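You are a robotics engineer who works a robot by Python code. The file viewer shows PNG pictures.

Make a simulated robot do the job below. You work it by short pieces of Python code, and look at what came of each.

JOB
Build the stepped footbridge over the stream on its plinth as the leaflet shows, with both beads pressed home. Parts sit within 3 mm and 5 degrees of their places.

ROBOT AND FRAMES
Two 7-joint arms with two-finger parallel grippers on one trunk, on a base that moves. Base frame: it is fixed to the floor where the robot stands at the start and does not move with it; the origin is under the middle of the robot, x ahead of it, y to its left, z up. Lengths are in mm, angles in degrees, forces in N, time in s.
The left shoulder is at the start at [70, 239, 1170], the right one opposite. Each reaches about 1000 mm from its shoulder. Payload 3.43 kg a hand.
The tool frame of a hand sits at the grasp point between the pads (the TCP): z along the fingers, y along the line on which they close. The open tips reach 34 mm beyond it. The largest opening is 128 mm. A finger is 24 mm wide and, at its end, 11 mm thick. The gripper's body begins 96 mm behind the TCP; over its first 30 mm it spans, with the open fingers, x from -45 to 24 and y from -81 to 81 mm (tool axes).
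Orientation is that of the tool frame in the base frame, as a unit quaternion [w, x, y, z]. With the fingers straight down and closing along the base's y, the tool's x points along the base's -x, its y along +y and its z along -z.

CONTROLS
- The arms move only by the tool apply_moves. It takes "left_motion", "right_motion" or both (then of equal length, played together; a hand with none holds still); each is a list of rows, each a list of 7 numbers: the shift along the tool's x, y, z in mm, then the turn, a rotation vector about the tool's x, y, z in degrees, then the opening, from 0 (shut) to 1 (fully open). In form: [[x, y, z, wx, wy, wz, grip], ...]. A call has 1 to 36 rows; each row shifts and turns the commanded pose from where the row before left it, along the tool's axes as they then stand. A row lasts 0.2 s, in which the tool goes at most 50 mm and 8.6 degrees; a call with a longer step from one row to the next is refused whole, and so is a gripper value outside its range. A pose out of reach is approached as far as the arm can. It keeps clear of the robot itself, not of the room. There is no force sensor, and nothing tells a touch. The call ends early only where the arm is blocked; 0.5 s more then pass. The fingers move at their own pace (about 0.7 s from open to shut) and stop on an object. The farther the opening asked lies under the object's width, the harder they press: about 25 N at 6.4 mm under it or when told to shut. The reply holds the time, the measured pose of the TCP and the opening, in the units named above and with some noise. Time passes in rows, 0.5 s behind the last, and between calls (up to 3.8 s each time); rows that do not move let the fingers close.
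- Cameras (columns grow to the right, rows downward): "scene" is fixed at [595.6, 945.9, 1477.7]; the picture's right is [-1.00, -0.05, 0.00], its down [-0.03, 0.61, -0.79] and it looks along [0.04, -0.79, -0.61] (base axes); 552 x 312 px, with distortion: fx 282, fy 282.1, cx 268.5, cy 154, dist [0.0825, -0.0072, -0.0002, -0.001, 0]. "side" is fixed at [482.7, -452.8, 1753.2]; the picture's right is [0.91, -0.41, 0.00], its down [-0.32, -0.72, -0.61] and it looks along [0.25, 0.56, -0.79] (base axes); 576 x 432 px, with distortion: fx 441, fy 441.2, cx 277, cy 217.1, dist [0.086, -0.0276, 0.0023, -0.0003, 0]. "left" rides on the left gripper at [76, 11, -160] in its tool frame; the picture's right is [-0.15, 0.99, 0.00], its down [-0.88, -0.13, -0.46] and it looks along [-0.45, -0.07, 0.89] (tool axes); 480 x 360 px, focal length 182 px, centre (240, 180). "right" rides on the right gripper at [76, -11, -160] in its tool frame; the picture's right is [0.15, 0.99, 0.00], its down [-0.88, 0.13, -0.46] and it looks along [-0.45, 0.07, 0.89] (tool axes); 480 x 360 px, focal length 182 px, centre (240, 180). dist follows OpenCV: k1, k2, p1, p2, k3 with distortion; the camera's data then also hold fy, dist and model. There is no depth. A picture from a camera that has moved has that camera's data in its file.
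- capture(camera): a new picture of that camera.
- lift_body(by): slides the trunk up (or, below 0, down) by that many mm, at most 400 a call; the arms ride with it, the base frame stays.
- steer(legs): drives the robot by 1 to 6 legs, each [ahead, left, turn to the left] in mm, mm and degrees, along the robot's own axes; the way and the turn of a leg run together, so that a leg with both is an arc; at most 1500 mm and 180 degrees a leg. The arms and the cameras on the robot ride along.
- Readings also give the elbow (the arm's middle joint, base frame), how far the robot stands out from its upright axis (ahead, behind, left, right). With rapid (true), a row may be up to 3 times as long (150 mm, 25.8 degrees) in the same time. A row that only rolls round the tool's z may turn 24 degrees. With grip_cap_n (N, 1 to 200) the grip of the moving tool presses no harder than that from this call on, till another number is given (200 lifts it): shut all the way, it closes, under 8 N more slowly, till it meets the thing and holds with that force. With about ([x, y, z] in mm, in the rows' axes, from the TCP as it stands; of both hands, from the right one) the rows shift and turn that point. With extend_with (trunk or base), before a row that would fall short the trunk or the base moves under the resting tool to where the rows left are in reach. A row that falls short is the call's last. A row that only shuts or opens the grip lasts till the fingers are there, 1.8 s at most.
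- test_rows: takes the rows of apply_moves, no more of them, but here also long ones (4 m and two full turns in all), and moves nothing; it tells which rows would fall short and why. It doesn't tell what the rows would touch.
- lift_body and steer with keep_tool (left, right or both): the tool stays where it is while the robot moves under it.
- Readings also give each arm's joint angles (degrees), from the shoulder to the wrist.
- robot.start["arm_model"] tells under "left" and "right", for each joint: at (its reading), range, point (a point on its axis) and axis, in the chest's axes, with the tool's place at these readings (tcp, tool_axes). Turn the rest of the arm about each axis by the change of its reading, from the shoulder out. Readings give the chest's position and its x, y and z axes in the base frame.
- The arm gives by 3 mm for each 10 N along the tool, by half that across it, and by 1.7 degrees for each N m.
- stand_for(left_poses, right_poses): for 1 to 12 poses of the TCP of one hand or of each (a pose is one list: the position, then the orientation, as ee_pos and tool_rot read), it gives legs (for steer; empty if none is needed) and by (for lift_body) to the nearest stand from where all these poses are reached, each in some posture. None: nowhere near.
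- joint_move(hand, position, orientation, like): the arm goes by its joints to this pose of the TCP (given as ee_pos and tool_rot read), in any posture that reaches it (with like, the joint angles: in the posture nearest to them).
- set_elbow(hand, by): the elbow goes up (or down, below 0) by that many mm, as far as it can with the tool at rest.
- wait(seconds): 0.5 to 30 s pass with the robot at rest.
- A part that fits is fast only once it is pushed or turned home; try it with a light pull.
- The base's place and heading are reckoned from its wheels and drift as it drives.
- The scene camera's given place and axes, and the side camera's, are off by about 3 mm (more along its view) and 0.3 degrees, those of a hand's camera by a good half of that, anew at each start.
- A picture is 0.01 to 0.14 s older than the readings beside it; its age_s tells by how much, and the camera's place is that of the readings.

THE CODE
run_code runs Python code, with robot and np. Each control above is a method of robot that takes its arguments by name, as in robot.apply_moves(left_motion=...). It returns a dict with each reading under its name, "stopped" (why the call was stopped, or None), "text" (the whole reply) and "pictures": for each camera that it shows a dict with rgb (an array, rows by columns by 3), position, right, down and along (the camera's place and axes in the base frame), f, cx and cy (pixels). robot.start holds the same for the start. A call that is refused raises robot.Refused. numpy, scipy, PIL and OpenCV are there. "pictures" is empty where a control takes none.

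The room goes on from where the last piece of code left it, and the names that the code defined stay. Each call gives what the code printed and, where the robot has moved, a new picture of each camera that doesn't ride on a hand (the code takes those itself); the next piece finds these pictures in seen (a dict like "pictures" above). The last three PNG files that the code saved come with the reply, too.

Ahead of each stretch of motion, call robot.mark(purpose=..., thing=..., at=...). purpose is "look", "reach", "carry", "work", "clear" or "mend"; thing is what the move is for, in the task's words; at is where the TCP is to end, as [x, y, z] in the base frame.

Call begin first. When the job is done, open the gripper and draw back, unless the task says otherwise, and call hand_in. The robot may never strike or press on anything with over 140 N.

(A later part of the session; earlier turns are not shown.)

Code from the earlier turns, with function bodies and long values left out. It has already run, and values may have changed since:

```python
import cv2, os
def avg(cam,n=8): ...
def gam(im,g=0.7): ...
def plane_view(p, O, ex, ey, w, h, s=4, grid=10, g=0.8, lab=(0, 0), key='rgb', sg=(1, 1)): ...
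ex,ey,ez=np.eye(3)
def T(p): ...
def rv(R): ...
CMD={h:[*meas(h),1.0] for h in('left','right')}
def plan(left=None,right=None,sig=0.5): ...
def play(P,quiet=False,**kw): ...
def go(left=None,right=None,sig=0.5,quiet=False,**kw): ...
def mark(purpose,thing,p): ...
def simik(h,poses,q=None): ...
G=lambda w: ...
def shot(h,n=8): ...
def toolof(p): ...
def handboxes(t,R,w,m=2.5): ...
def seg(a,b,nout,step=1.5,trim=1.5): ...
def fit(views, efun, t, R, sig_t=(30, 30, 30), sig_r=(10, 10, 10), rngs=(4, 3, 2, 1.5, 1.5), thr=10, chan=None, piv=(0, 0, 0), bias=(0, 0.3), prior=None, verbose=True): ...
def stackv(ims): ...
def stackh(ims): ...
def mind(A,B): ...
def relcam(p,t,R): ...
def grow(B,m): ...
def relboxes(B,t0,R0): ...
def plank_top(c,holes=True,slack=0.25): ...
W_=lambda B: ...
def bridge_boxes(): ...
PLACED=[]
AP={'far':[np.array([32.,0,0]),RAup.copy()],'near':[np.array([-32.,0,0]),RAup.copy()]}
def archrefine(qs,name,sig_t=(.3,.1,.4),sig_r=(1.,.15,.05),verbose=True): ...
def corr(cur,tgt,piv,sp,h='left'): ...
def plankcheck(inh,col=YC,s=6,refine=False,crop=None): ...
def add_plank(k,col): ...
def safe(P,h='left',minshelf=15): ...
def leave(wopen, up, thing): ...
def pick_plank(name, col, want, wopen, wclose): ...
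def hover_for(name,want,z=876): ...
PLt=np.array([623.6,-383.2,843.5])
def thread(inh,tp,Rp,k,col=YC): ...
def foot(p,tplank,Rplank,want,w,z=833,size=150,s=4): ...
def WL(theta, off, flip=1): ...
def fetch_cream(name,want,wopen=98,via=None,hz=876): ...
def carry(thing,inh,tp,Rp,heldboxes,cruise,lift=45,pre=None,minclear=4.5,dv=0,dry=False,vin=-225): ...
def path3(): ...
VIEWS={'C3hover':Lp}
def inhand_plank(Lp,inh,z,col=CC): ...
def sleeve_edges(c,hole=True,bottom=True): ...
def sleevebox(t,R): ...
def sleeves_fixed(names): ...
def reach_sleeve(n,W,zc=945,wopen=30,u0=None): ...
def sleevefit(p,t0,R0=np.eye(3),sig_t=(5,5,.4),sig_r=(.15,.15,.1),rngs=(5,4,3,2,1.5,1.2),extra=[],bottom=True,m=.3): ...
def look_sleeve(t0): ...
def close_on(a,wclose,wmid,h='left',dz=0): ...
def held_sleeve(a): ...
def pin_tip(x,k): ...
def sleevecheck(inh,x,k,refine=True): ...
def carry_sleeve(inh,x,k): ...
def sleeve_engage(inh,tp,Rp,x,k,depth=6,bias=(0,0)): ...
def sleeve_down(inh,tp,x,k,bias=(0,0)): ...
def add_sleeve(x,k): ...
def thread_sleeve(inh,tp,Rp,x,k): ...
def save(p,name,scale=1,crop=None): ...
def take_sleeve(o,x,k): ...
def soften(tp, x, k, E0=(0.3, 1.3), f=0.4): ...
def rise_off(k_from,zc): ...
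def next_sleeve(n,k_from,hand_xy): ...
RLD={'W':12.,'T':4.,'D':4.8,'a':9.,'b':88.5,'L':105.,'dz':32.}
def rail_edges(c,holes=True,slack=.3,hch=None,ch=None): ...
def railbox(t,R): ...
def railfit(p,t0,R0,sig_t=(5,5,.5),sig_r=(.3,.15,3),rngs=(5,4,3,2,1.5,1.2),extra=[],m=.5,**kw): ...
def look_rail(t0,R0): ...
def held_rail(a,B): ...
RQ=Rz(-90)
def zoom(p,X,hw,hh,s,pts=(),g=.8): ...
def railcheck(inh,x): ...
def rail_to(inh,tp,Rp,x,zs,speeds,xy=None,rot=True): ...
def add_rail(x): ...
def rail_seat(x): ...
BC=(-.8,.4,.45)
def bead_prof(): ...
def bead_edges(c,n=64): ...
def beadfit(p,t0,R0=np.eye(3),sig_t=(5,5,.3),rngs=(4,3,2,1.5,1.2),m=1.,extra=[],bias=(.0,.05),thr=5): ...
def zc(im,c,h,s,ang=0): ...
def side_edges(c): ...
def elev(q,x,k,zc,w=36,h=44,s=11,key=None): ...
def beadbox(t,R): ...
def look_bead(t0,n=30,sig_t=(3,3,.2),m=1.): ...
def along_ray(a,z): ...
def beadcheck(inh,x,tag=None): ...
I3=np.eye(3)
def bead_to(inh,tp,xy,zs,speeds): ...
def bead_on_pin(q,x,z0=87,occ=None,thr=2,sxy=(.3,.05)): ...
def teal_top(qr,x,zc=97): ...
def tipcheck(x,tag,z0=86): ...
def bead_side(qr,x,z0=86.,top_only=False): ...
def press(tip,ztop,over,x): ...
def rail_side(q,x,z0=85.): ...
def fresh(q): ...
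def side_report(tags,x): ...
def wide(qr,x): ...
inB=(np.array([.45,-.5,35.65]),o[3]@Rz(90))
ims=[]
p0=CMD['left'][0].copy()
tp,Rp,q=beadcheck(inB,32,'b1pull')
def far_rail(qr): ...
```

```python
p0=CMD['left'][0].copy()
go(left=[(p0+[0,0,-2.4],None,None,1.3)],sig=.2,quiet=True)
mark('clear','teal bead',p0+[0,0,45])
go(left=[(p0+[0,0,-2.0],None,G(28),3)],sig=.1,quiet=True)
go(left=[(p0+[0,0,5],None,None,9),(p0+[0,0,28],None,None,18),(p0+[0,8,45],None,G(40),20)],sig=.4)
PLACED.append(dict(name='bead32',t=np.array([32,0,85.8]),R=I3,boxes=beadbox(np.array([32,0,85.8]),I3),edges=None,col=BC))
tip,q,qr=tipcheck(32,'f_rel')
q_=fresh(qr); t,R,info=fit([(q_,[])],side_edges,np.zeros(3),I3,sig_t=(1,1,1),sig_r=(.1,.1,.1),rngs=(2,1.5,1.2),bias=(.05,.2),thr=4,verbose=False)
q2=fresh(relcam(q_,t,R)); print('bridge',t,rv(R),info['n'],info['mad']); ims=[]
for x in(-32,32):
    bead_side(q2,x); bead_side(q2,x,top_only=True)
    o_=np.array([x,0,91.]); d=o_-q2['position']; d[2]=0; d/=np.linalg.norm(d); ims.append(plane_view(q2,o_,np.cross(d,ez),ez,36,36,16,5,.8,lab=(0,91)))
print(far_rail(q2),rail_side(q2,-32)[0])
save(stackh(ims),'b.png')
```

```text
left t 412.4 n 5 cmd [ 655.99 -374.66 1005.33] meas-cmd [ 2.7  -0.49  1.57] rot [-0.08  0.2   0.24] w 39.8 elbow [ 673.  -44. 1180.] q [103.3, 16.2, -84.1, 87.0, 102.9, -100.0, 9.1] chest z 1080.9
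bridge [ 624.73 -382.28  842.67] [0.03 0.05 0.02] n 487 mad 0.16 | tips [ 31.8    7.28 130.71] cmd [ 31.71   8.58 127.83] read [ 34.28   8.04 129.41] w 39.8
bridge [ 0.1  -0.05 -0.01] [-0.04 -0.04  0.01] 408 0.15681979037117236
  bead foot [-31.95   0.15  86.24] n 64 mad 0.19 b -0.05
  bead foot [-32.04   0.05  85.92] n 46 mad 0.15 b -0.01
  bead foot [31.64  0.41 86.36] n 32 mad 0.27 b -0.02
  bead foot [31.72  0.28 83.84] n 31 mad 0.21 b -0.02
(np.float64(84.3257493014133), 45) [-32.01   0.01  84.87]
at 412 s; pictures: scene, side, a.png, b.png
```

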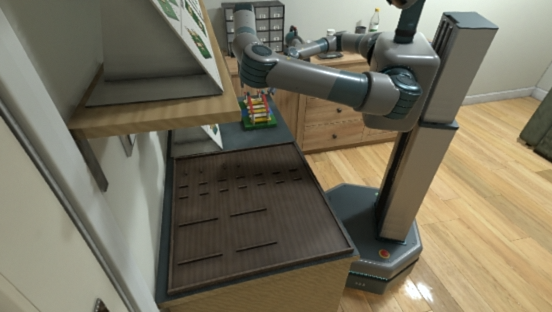

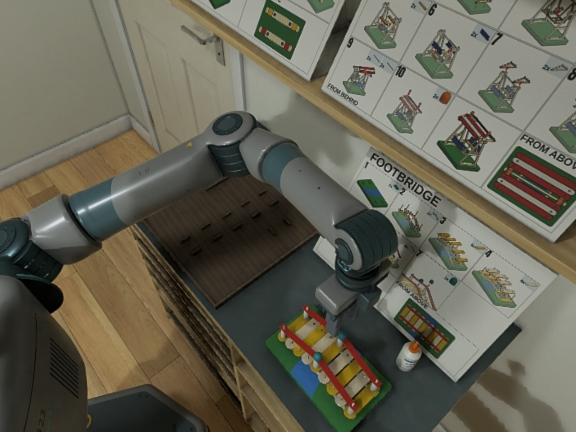

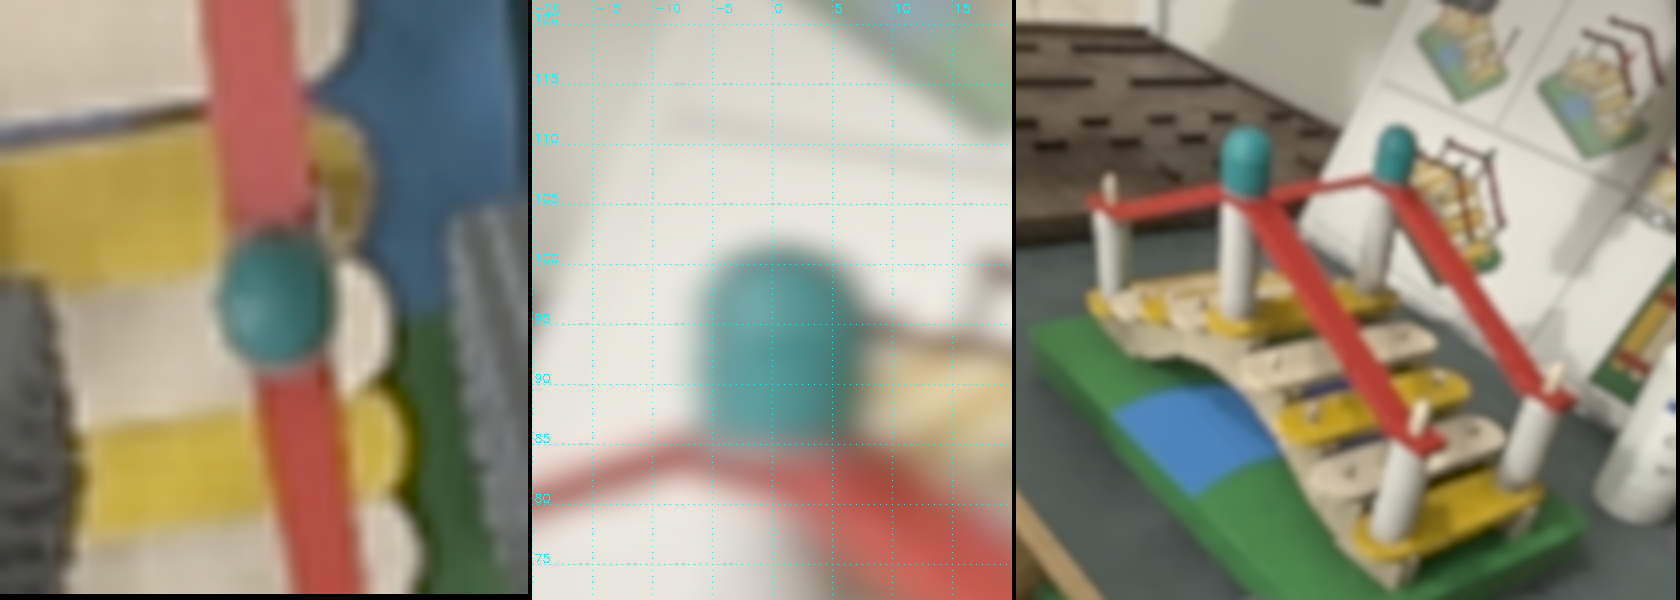

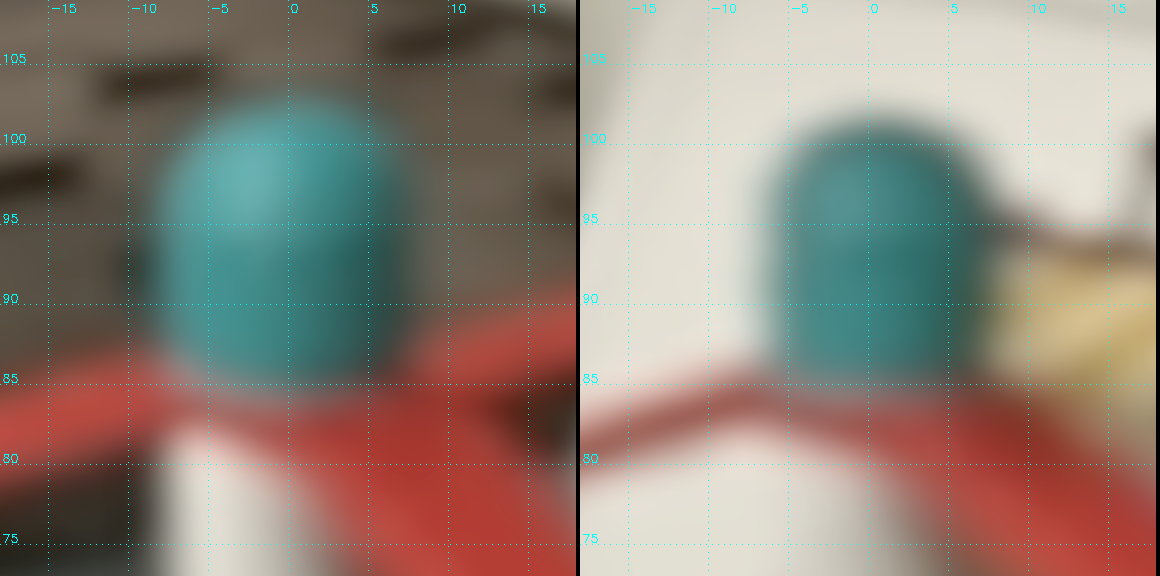

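```python
Lh,q,qr,_=VIEWS['f_rel']; hb=q['occ']
for o_ in PLACED:
    if o_['name'].startswith('plank'):
        occ=hb+grow([b for x in PLACED if x is not o_ for b in x['boxes'] if not x['name'].startswith('plank') or x['t'][2]>o_['t'][2]],1.)
        t,R,info=fit([(q,occ)],lambda c:plank_top(c,False),o_['t'],I3,sig_t=(2,2,.3),sig_r=(.2,.2,2),chan=o_['col'],rngs=(2,1.5,1.2),bias=(.05,.1),thr=5,verbose=False)
        print(o_['name'],t-o_['t'],'yaw %.2f'%rv(R)[2],'n',info['n'])
for x in(-32,32):
    t,R,info=fit([(q,hb+grow(PLACED[-1]['boxes']+PLACED[-2]['boxes'],1))],lambda c:rail_edges(c,False,ch=(.35,-.9,0)),np.array([x,0,84.7]),RQ,sig_t=(2,2,.3),sig_r=(.5,.3,1),rngs=(2,1.5,1.2),bias=(.05,.1),verbose=False); print('rail',t,rv(R@RQ.T),info['n'])
    t,R,info=fit([(q,hb)],bead_edges,np.array([x,0,85.8]),I3,sig_t=(2,2,.2),sig_r=(.05,.05,.05),chan=BC,rngs=(2,1.5,1.2),bias=(0,.2),thr=3,verbose=False); print('bead',t,info['n'])
for n in AP: archrefine([q2|{'occ':[]}],n)
S=T(avg('side',16))
save(stackh([cv2.resize(gam(Lh['rgb'],.8)[30:230,130:310],None,fx=4,fy=4,interpolation=cv2.INTER_CUBIC),cv2.resize(gam(qr['rgb'],.8)[15:160,168:325],None,fx=5.5,fy=5.5,interpolation=cv2.INTER_CUBIC)]),'a.png')
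save(gam(S['rgb'],.8),'b.png',4,(255,140,570,432))
```

```text
plank0 [ 0.13  0.48 -0.  ] yaw -0.09 n 26
plank-4 [-0.05  0.38 -0.01] yaw 0.08 n 39
plank4 [ 0.06 -0.11 -0.03] yaw -0.20 n 117
plank-2 [ 0.08  1.01 -0.01] yaw -0.24 n 32
plank2 [-0.11  0.46 -0.  ] yaw -0.37 n 66
plank-3 [ 0.15  1.07 -0.01] yaw -0.07 n 41
plank-1 [-0.16  0.26 -0.  ] yaw -0.63 n 26
plank1 [-0.26 -0.02 -0.  ] yaw -0.20 n 63
plank3 [ 0.18  0.17 -0.01] yaw -0.21 n 117
rail [-32.04  -0.39  84.7 ] [0.   0.01 0.2 ] 76
bead [-33.36  -0.21  85.8 ] 58
rail [32.    0.36 84.67] [ 0.02  0.07 -0.2 ] 257
bead [32.1  -0.07 85.8 ] 56
  far [31.99  0.01  0.  ] [-0.   -0.38 -0.  ] n 17 mad 0.17 mid tip [31.38  0.01 93.5 ]
  near [-31.94  -0.05  -0.  ] [0.   0.19 0.  ] n 86 mad 0.14 mid tip [-31.63  -0.06  93.5 ]
at 412 s; pictures: a.png, b.png
```

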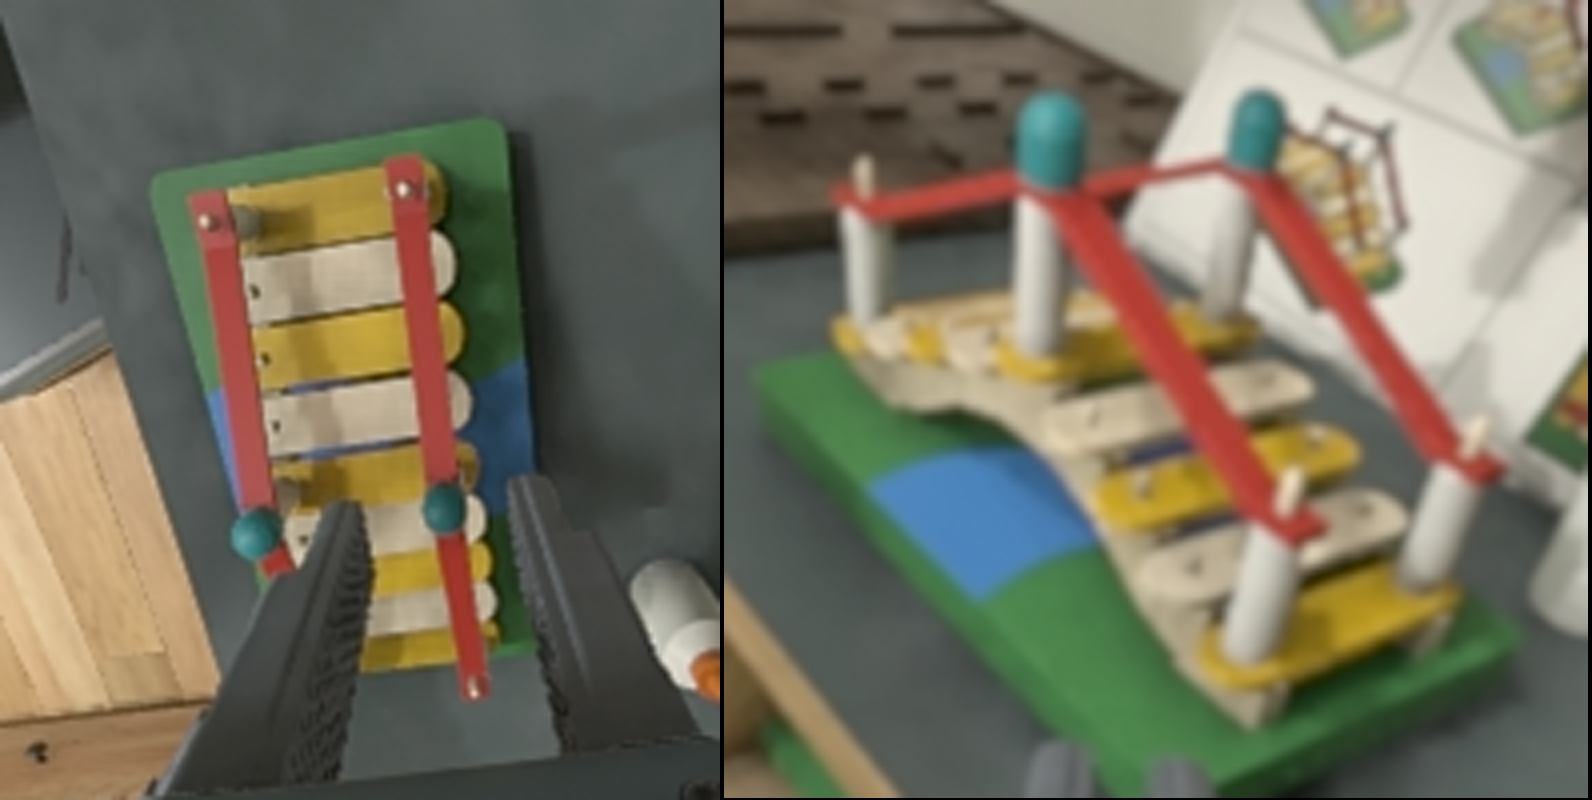

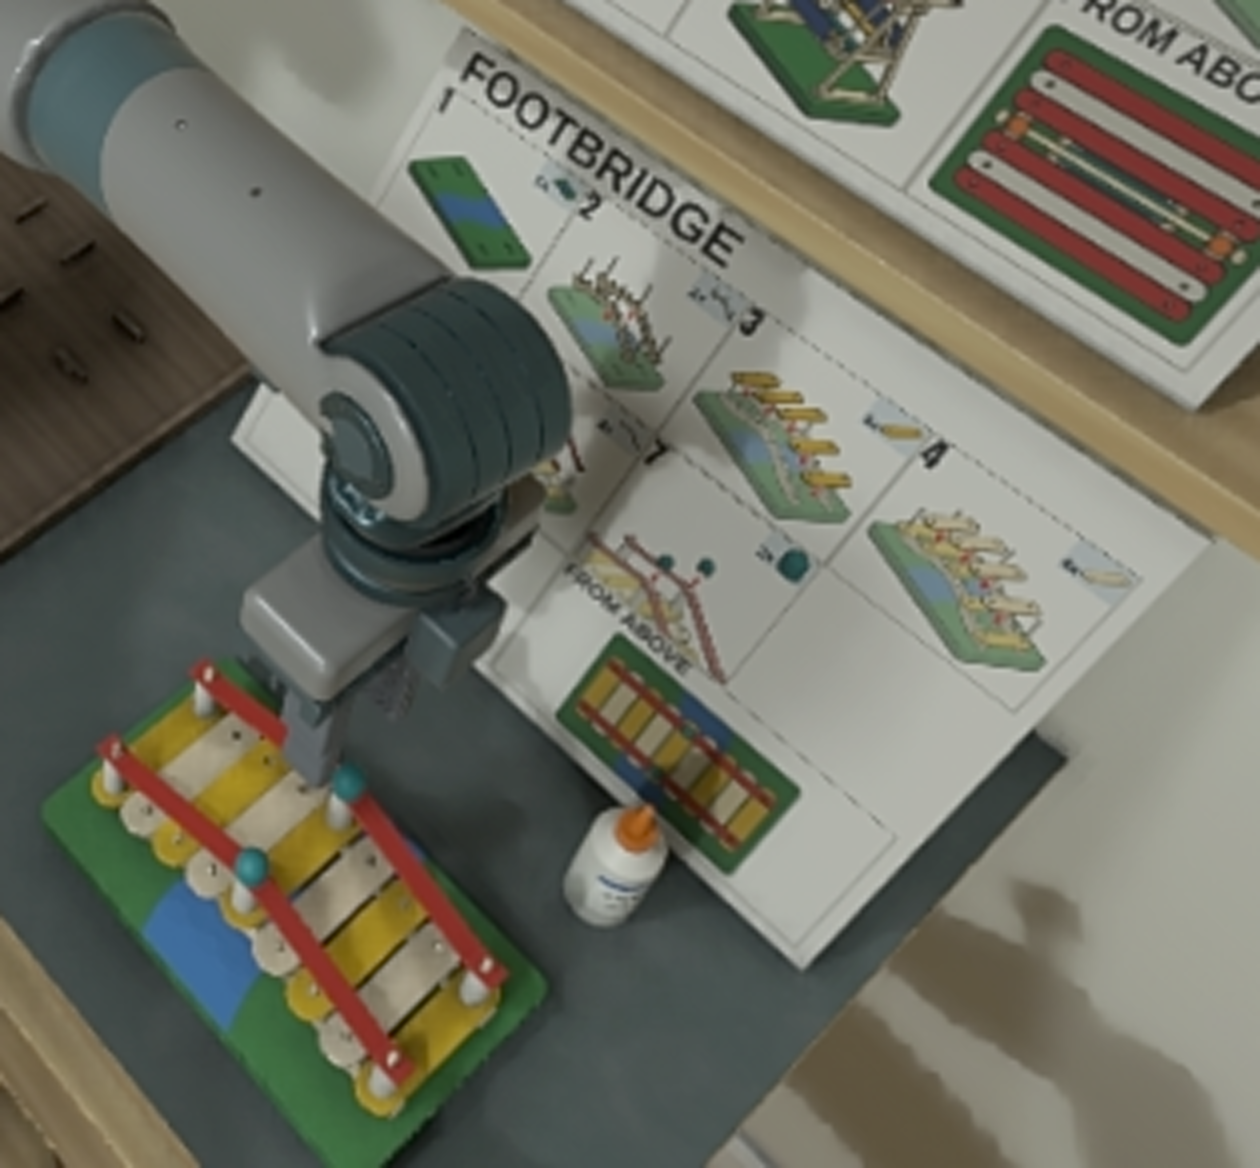

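```python
pl=CMD['left'][0]; pr,Rr,_=CMD['right']
WLft=[(pl+[0,25,14],None,None,24),(np.array([640,-170,1030.]),None,1.)]
WR=[(pr-Rr[:,2]*45,None,None,18),(pr-Rr[:,2]*120,None,1.,22)]
P=plan(left=WLft,right=WR); BW=W_(bridge_boxes())
print([round(min(mind(handboxes(a,Ra,g_*128,0),BW) for a,Ra,g_ in P[h]),1) for h in P], WR[-1][0], simik('right',P['right'])[-1][0].round())
if safe(P):
    mark('clear','footbridge',WLft[-1][0]); play(P)
    S=T(avg('side',16)); Rx=shot('right',16); Lh=shot('left',12)
    save(stackh([cv2.resize(gam(S['rgb'],.8)[285:432,255:430],None,fx=5,fy=5,interpolation=cv2.INTER_CUBIC),zoom(Rx,PLt+[0,0,40],65,58,6)]),'a.png')
```

```text
[np.float64(29.4), np.float64(48.7)] [ 439.05 -619.34  926.48] [ 57.  79. -62. 113. -39.  48. -68.]
left t 415.0 n 9 cmd [ 640. -170. 1030.] meas-cmd [1.79 1.08 3.1 ] rot [-0.01  0.11  0.08] w 127.4 elbow [ 676.  160. 1182.] q [106.3, 42.7, -80.4, 114.5, 110.4, -103.4, 11.8] chest z 1081.5
right t 415.0 n 9 cmd [ 439.05 -619.34  926.48] meas-cmd [ 0.05 -0.1  -0.38] rot [ 0.3   0.08 -0.01] w 127.8 elbow [ -41. -788. 1038.] q [55.8, 80.0, -60.4, 113.6, -38.2, 47.8, -68.9] chest z 1081.5
at 415 s; pictures: scene, side, a.png
```

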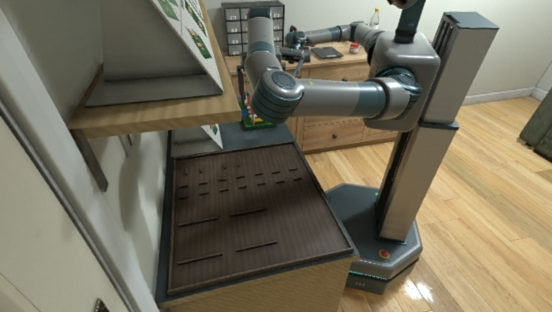

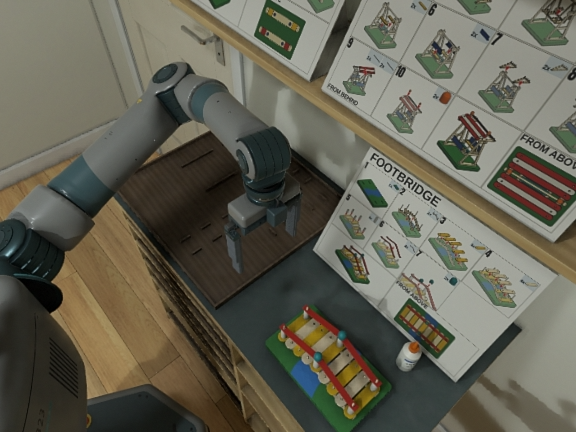

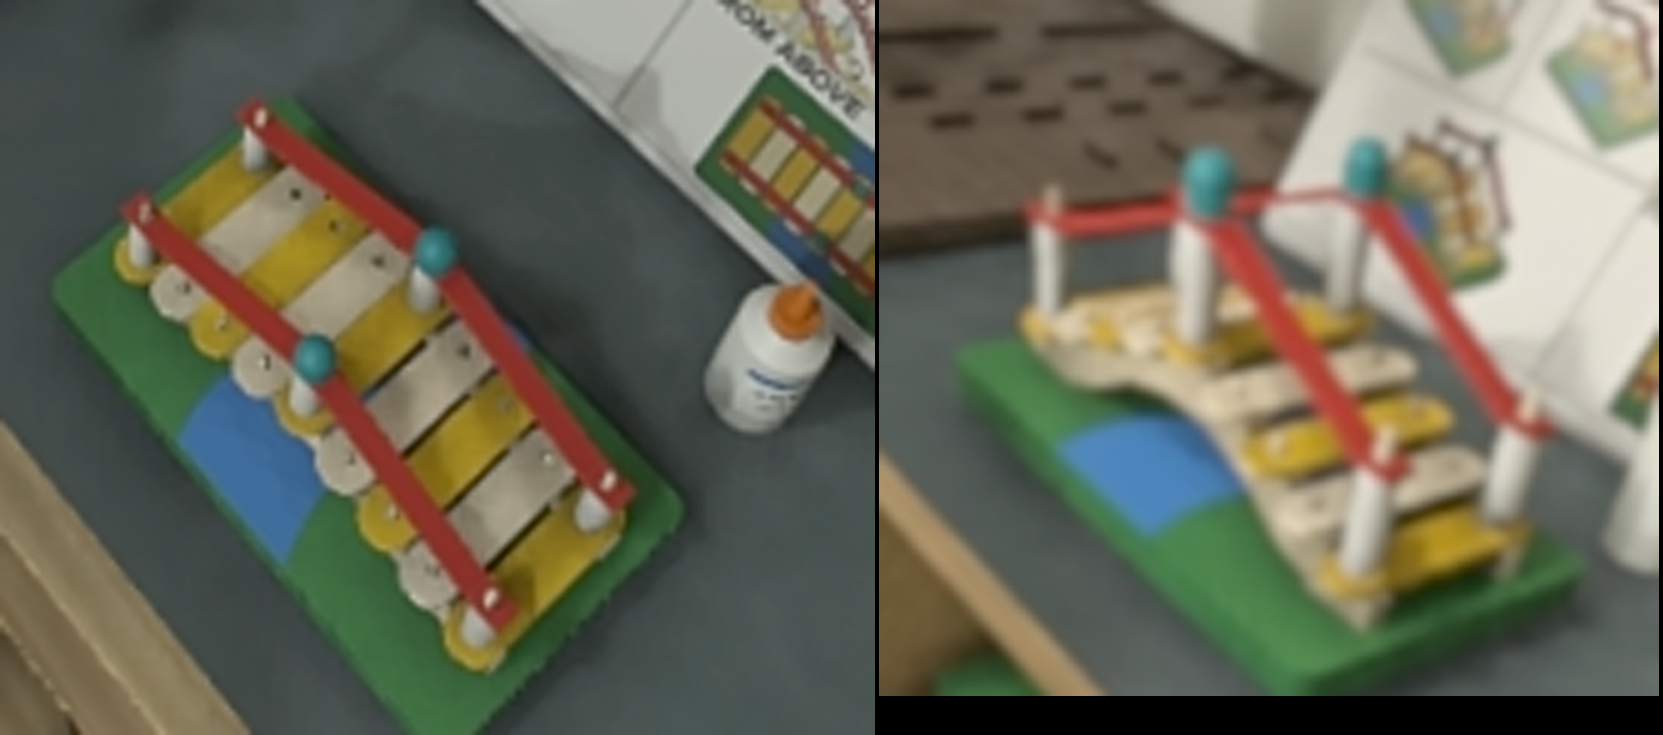

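```python
s0=robot.start['pictures']; C=avg('scene',10); S=avg('side',10)
save(stackv([stackh([cv2.resize(x['rgb'][0:150,200:430],None,fx=3.6,fy=3.6,interpolation=cv2.INTER_CUBIC) for x in(s0['scene'],C)]),stackh([cv2.resize(x['rgb'][0:432,200:576],None,fx=2.2,fy=2.2,interpolation=cv2.INTER_CUBIC) for x in(s0['side'],S)])]),'a.png')
```

```text
at 415 s; pictures: a.png
```

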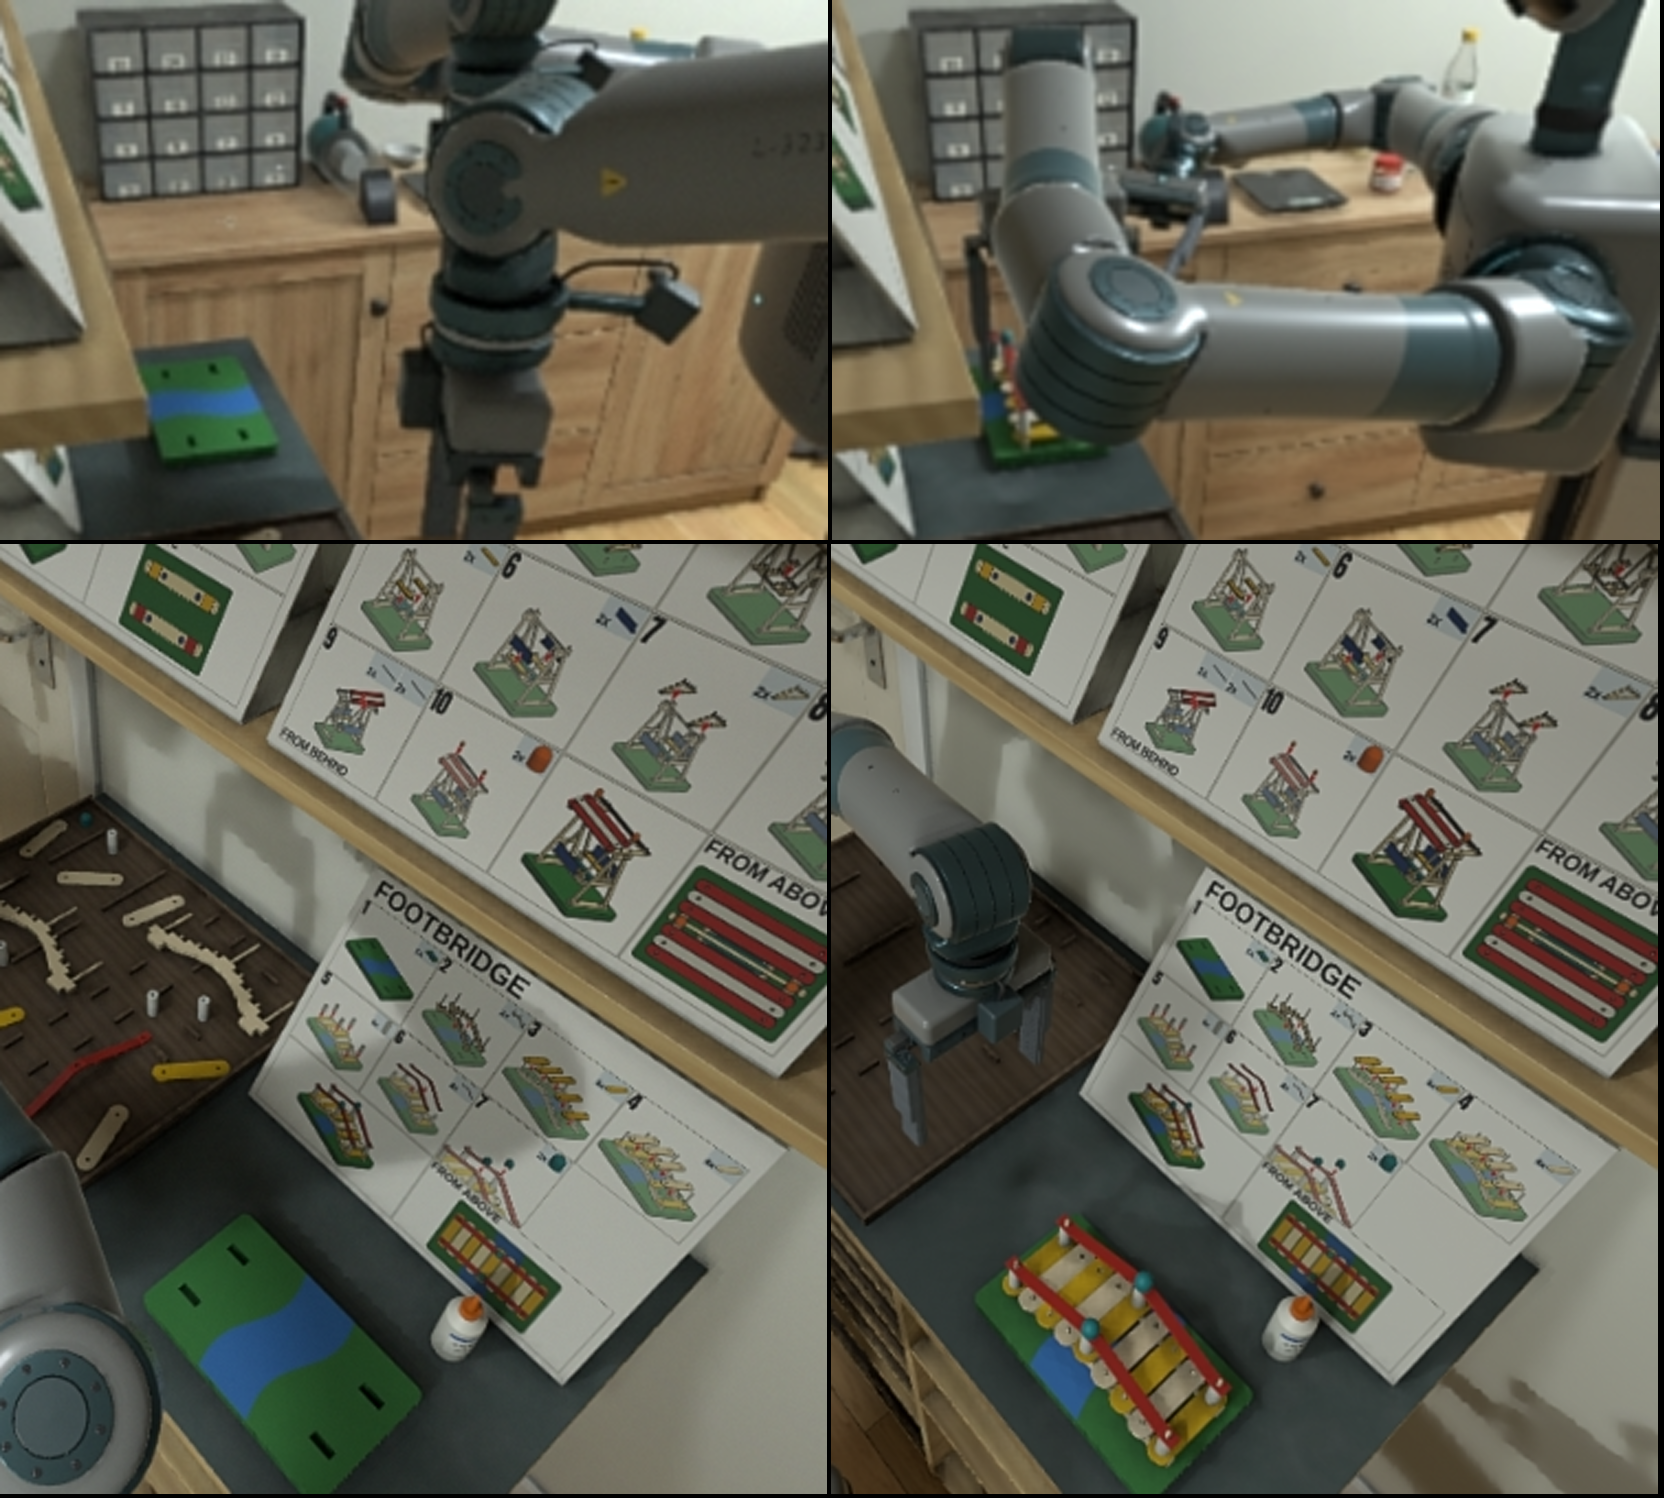

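Request:
hand_in()

```text
Handed in.
```

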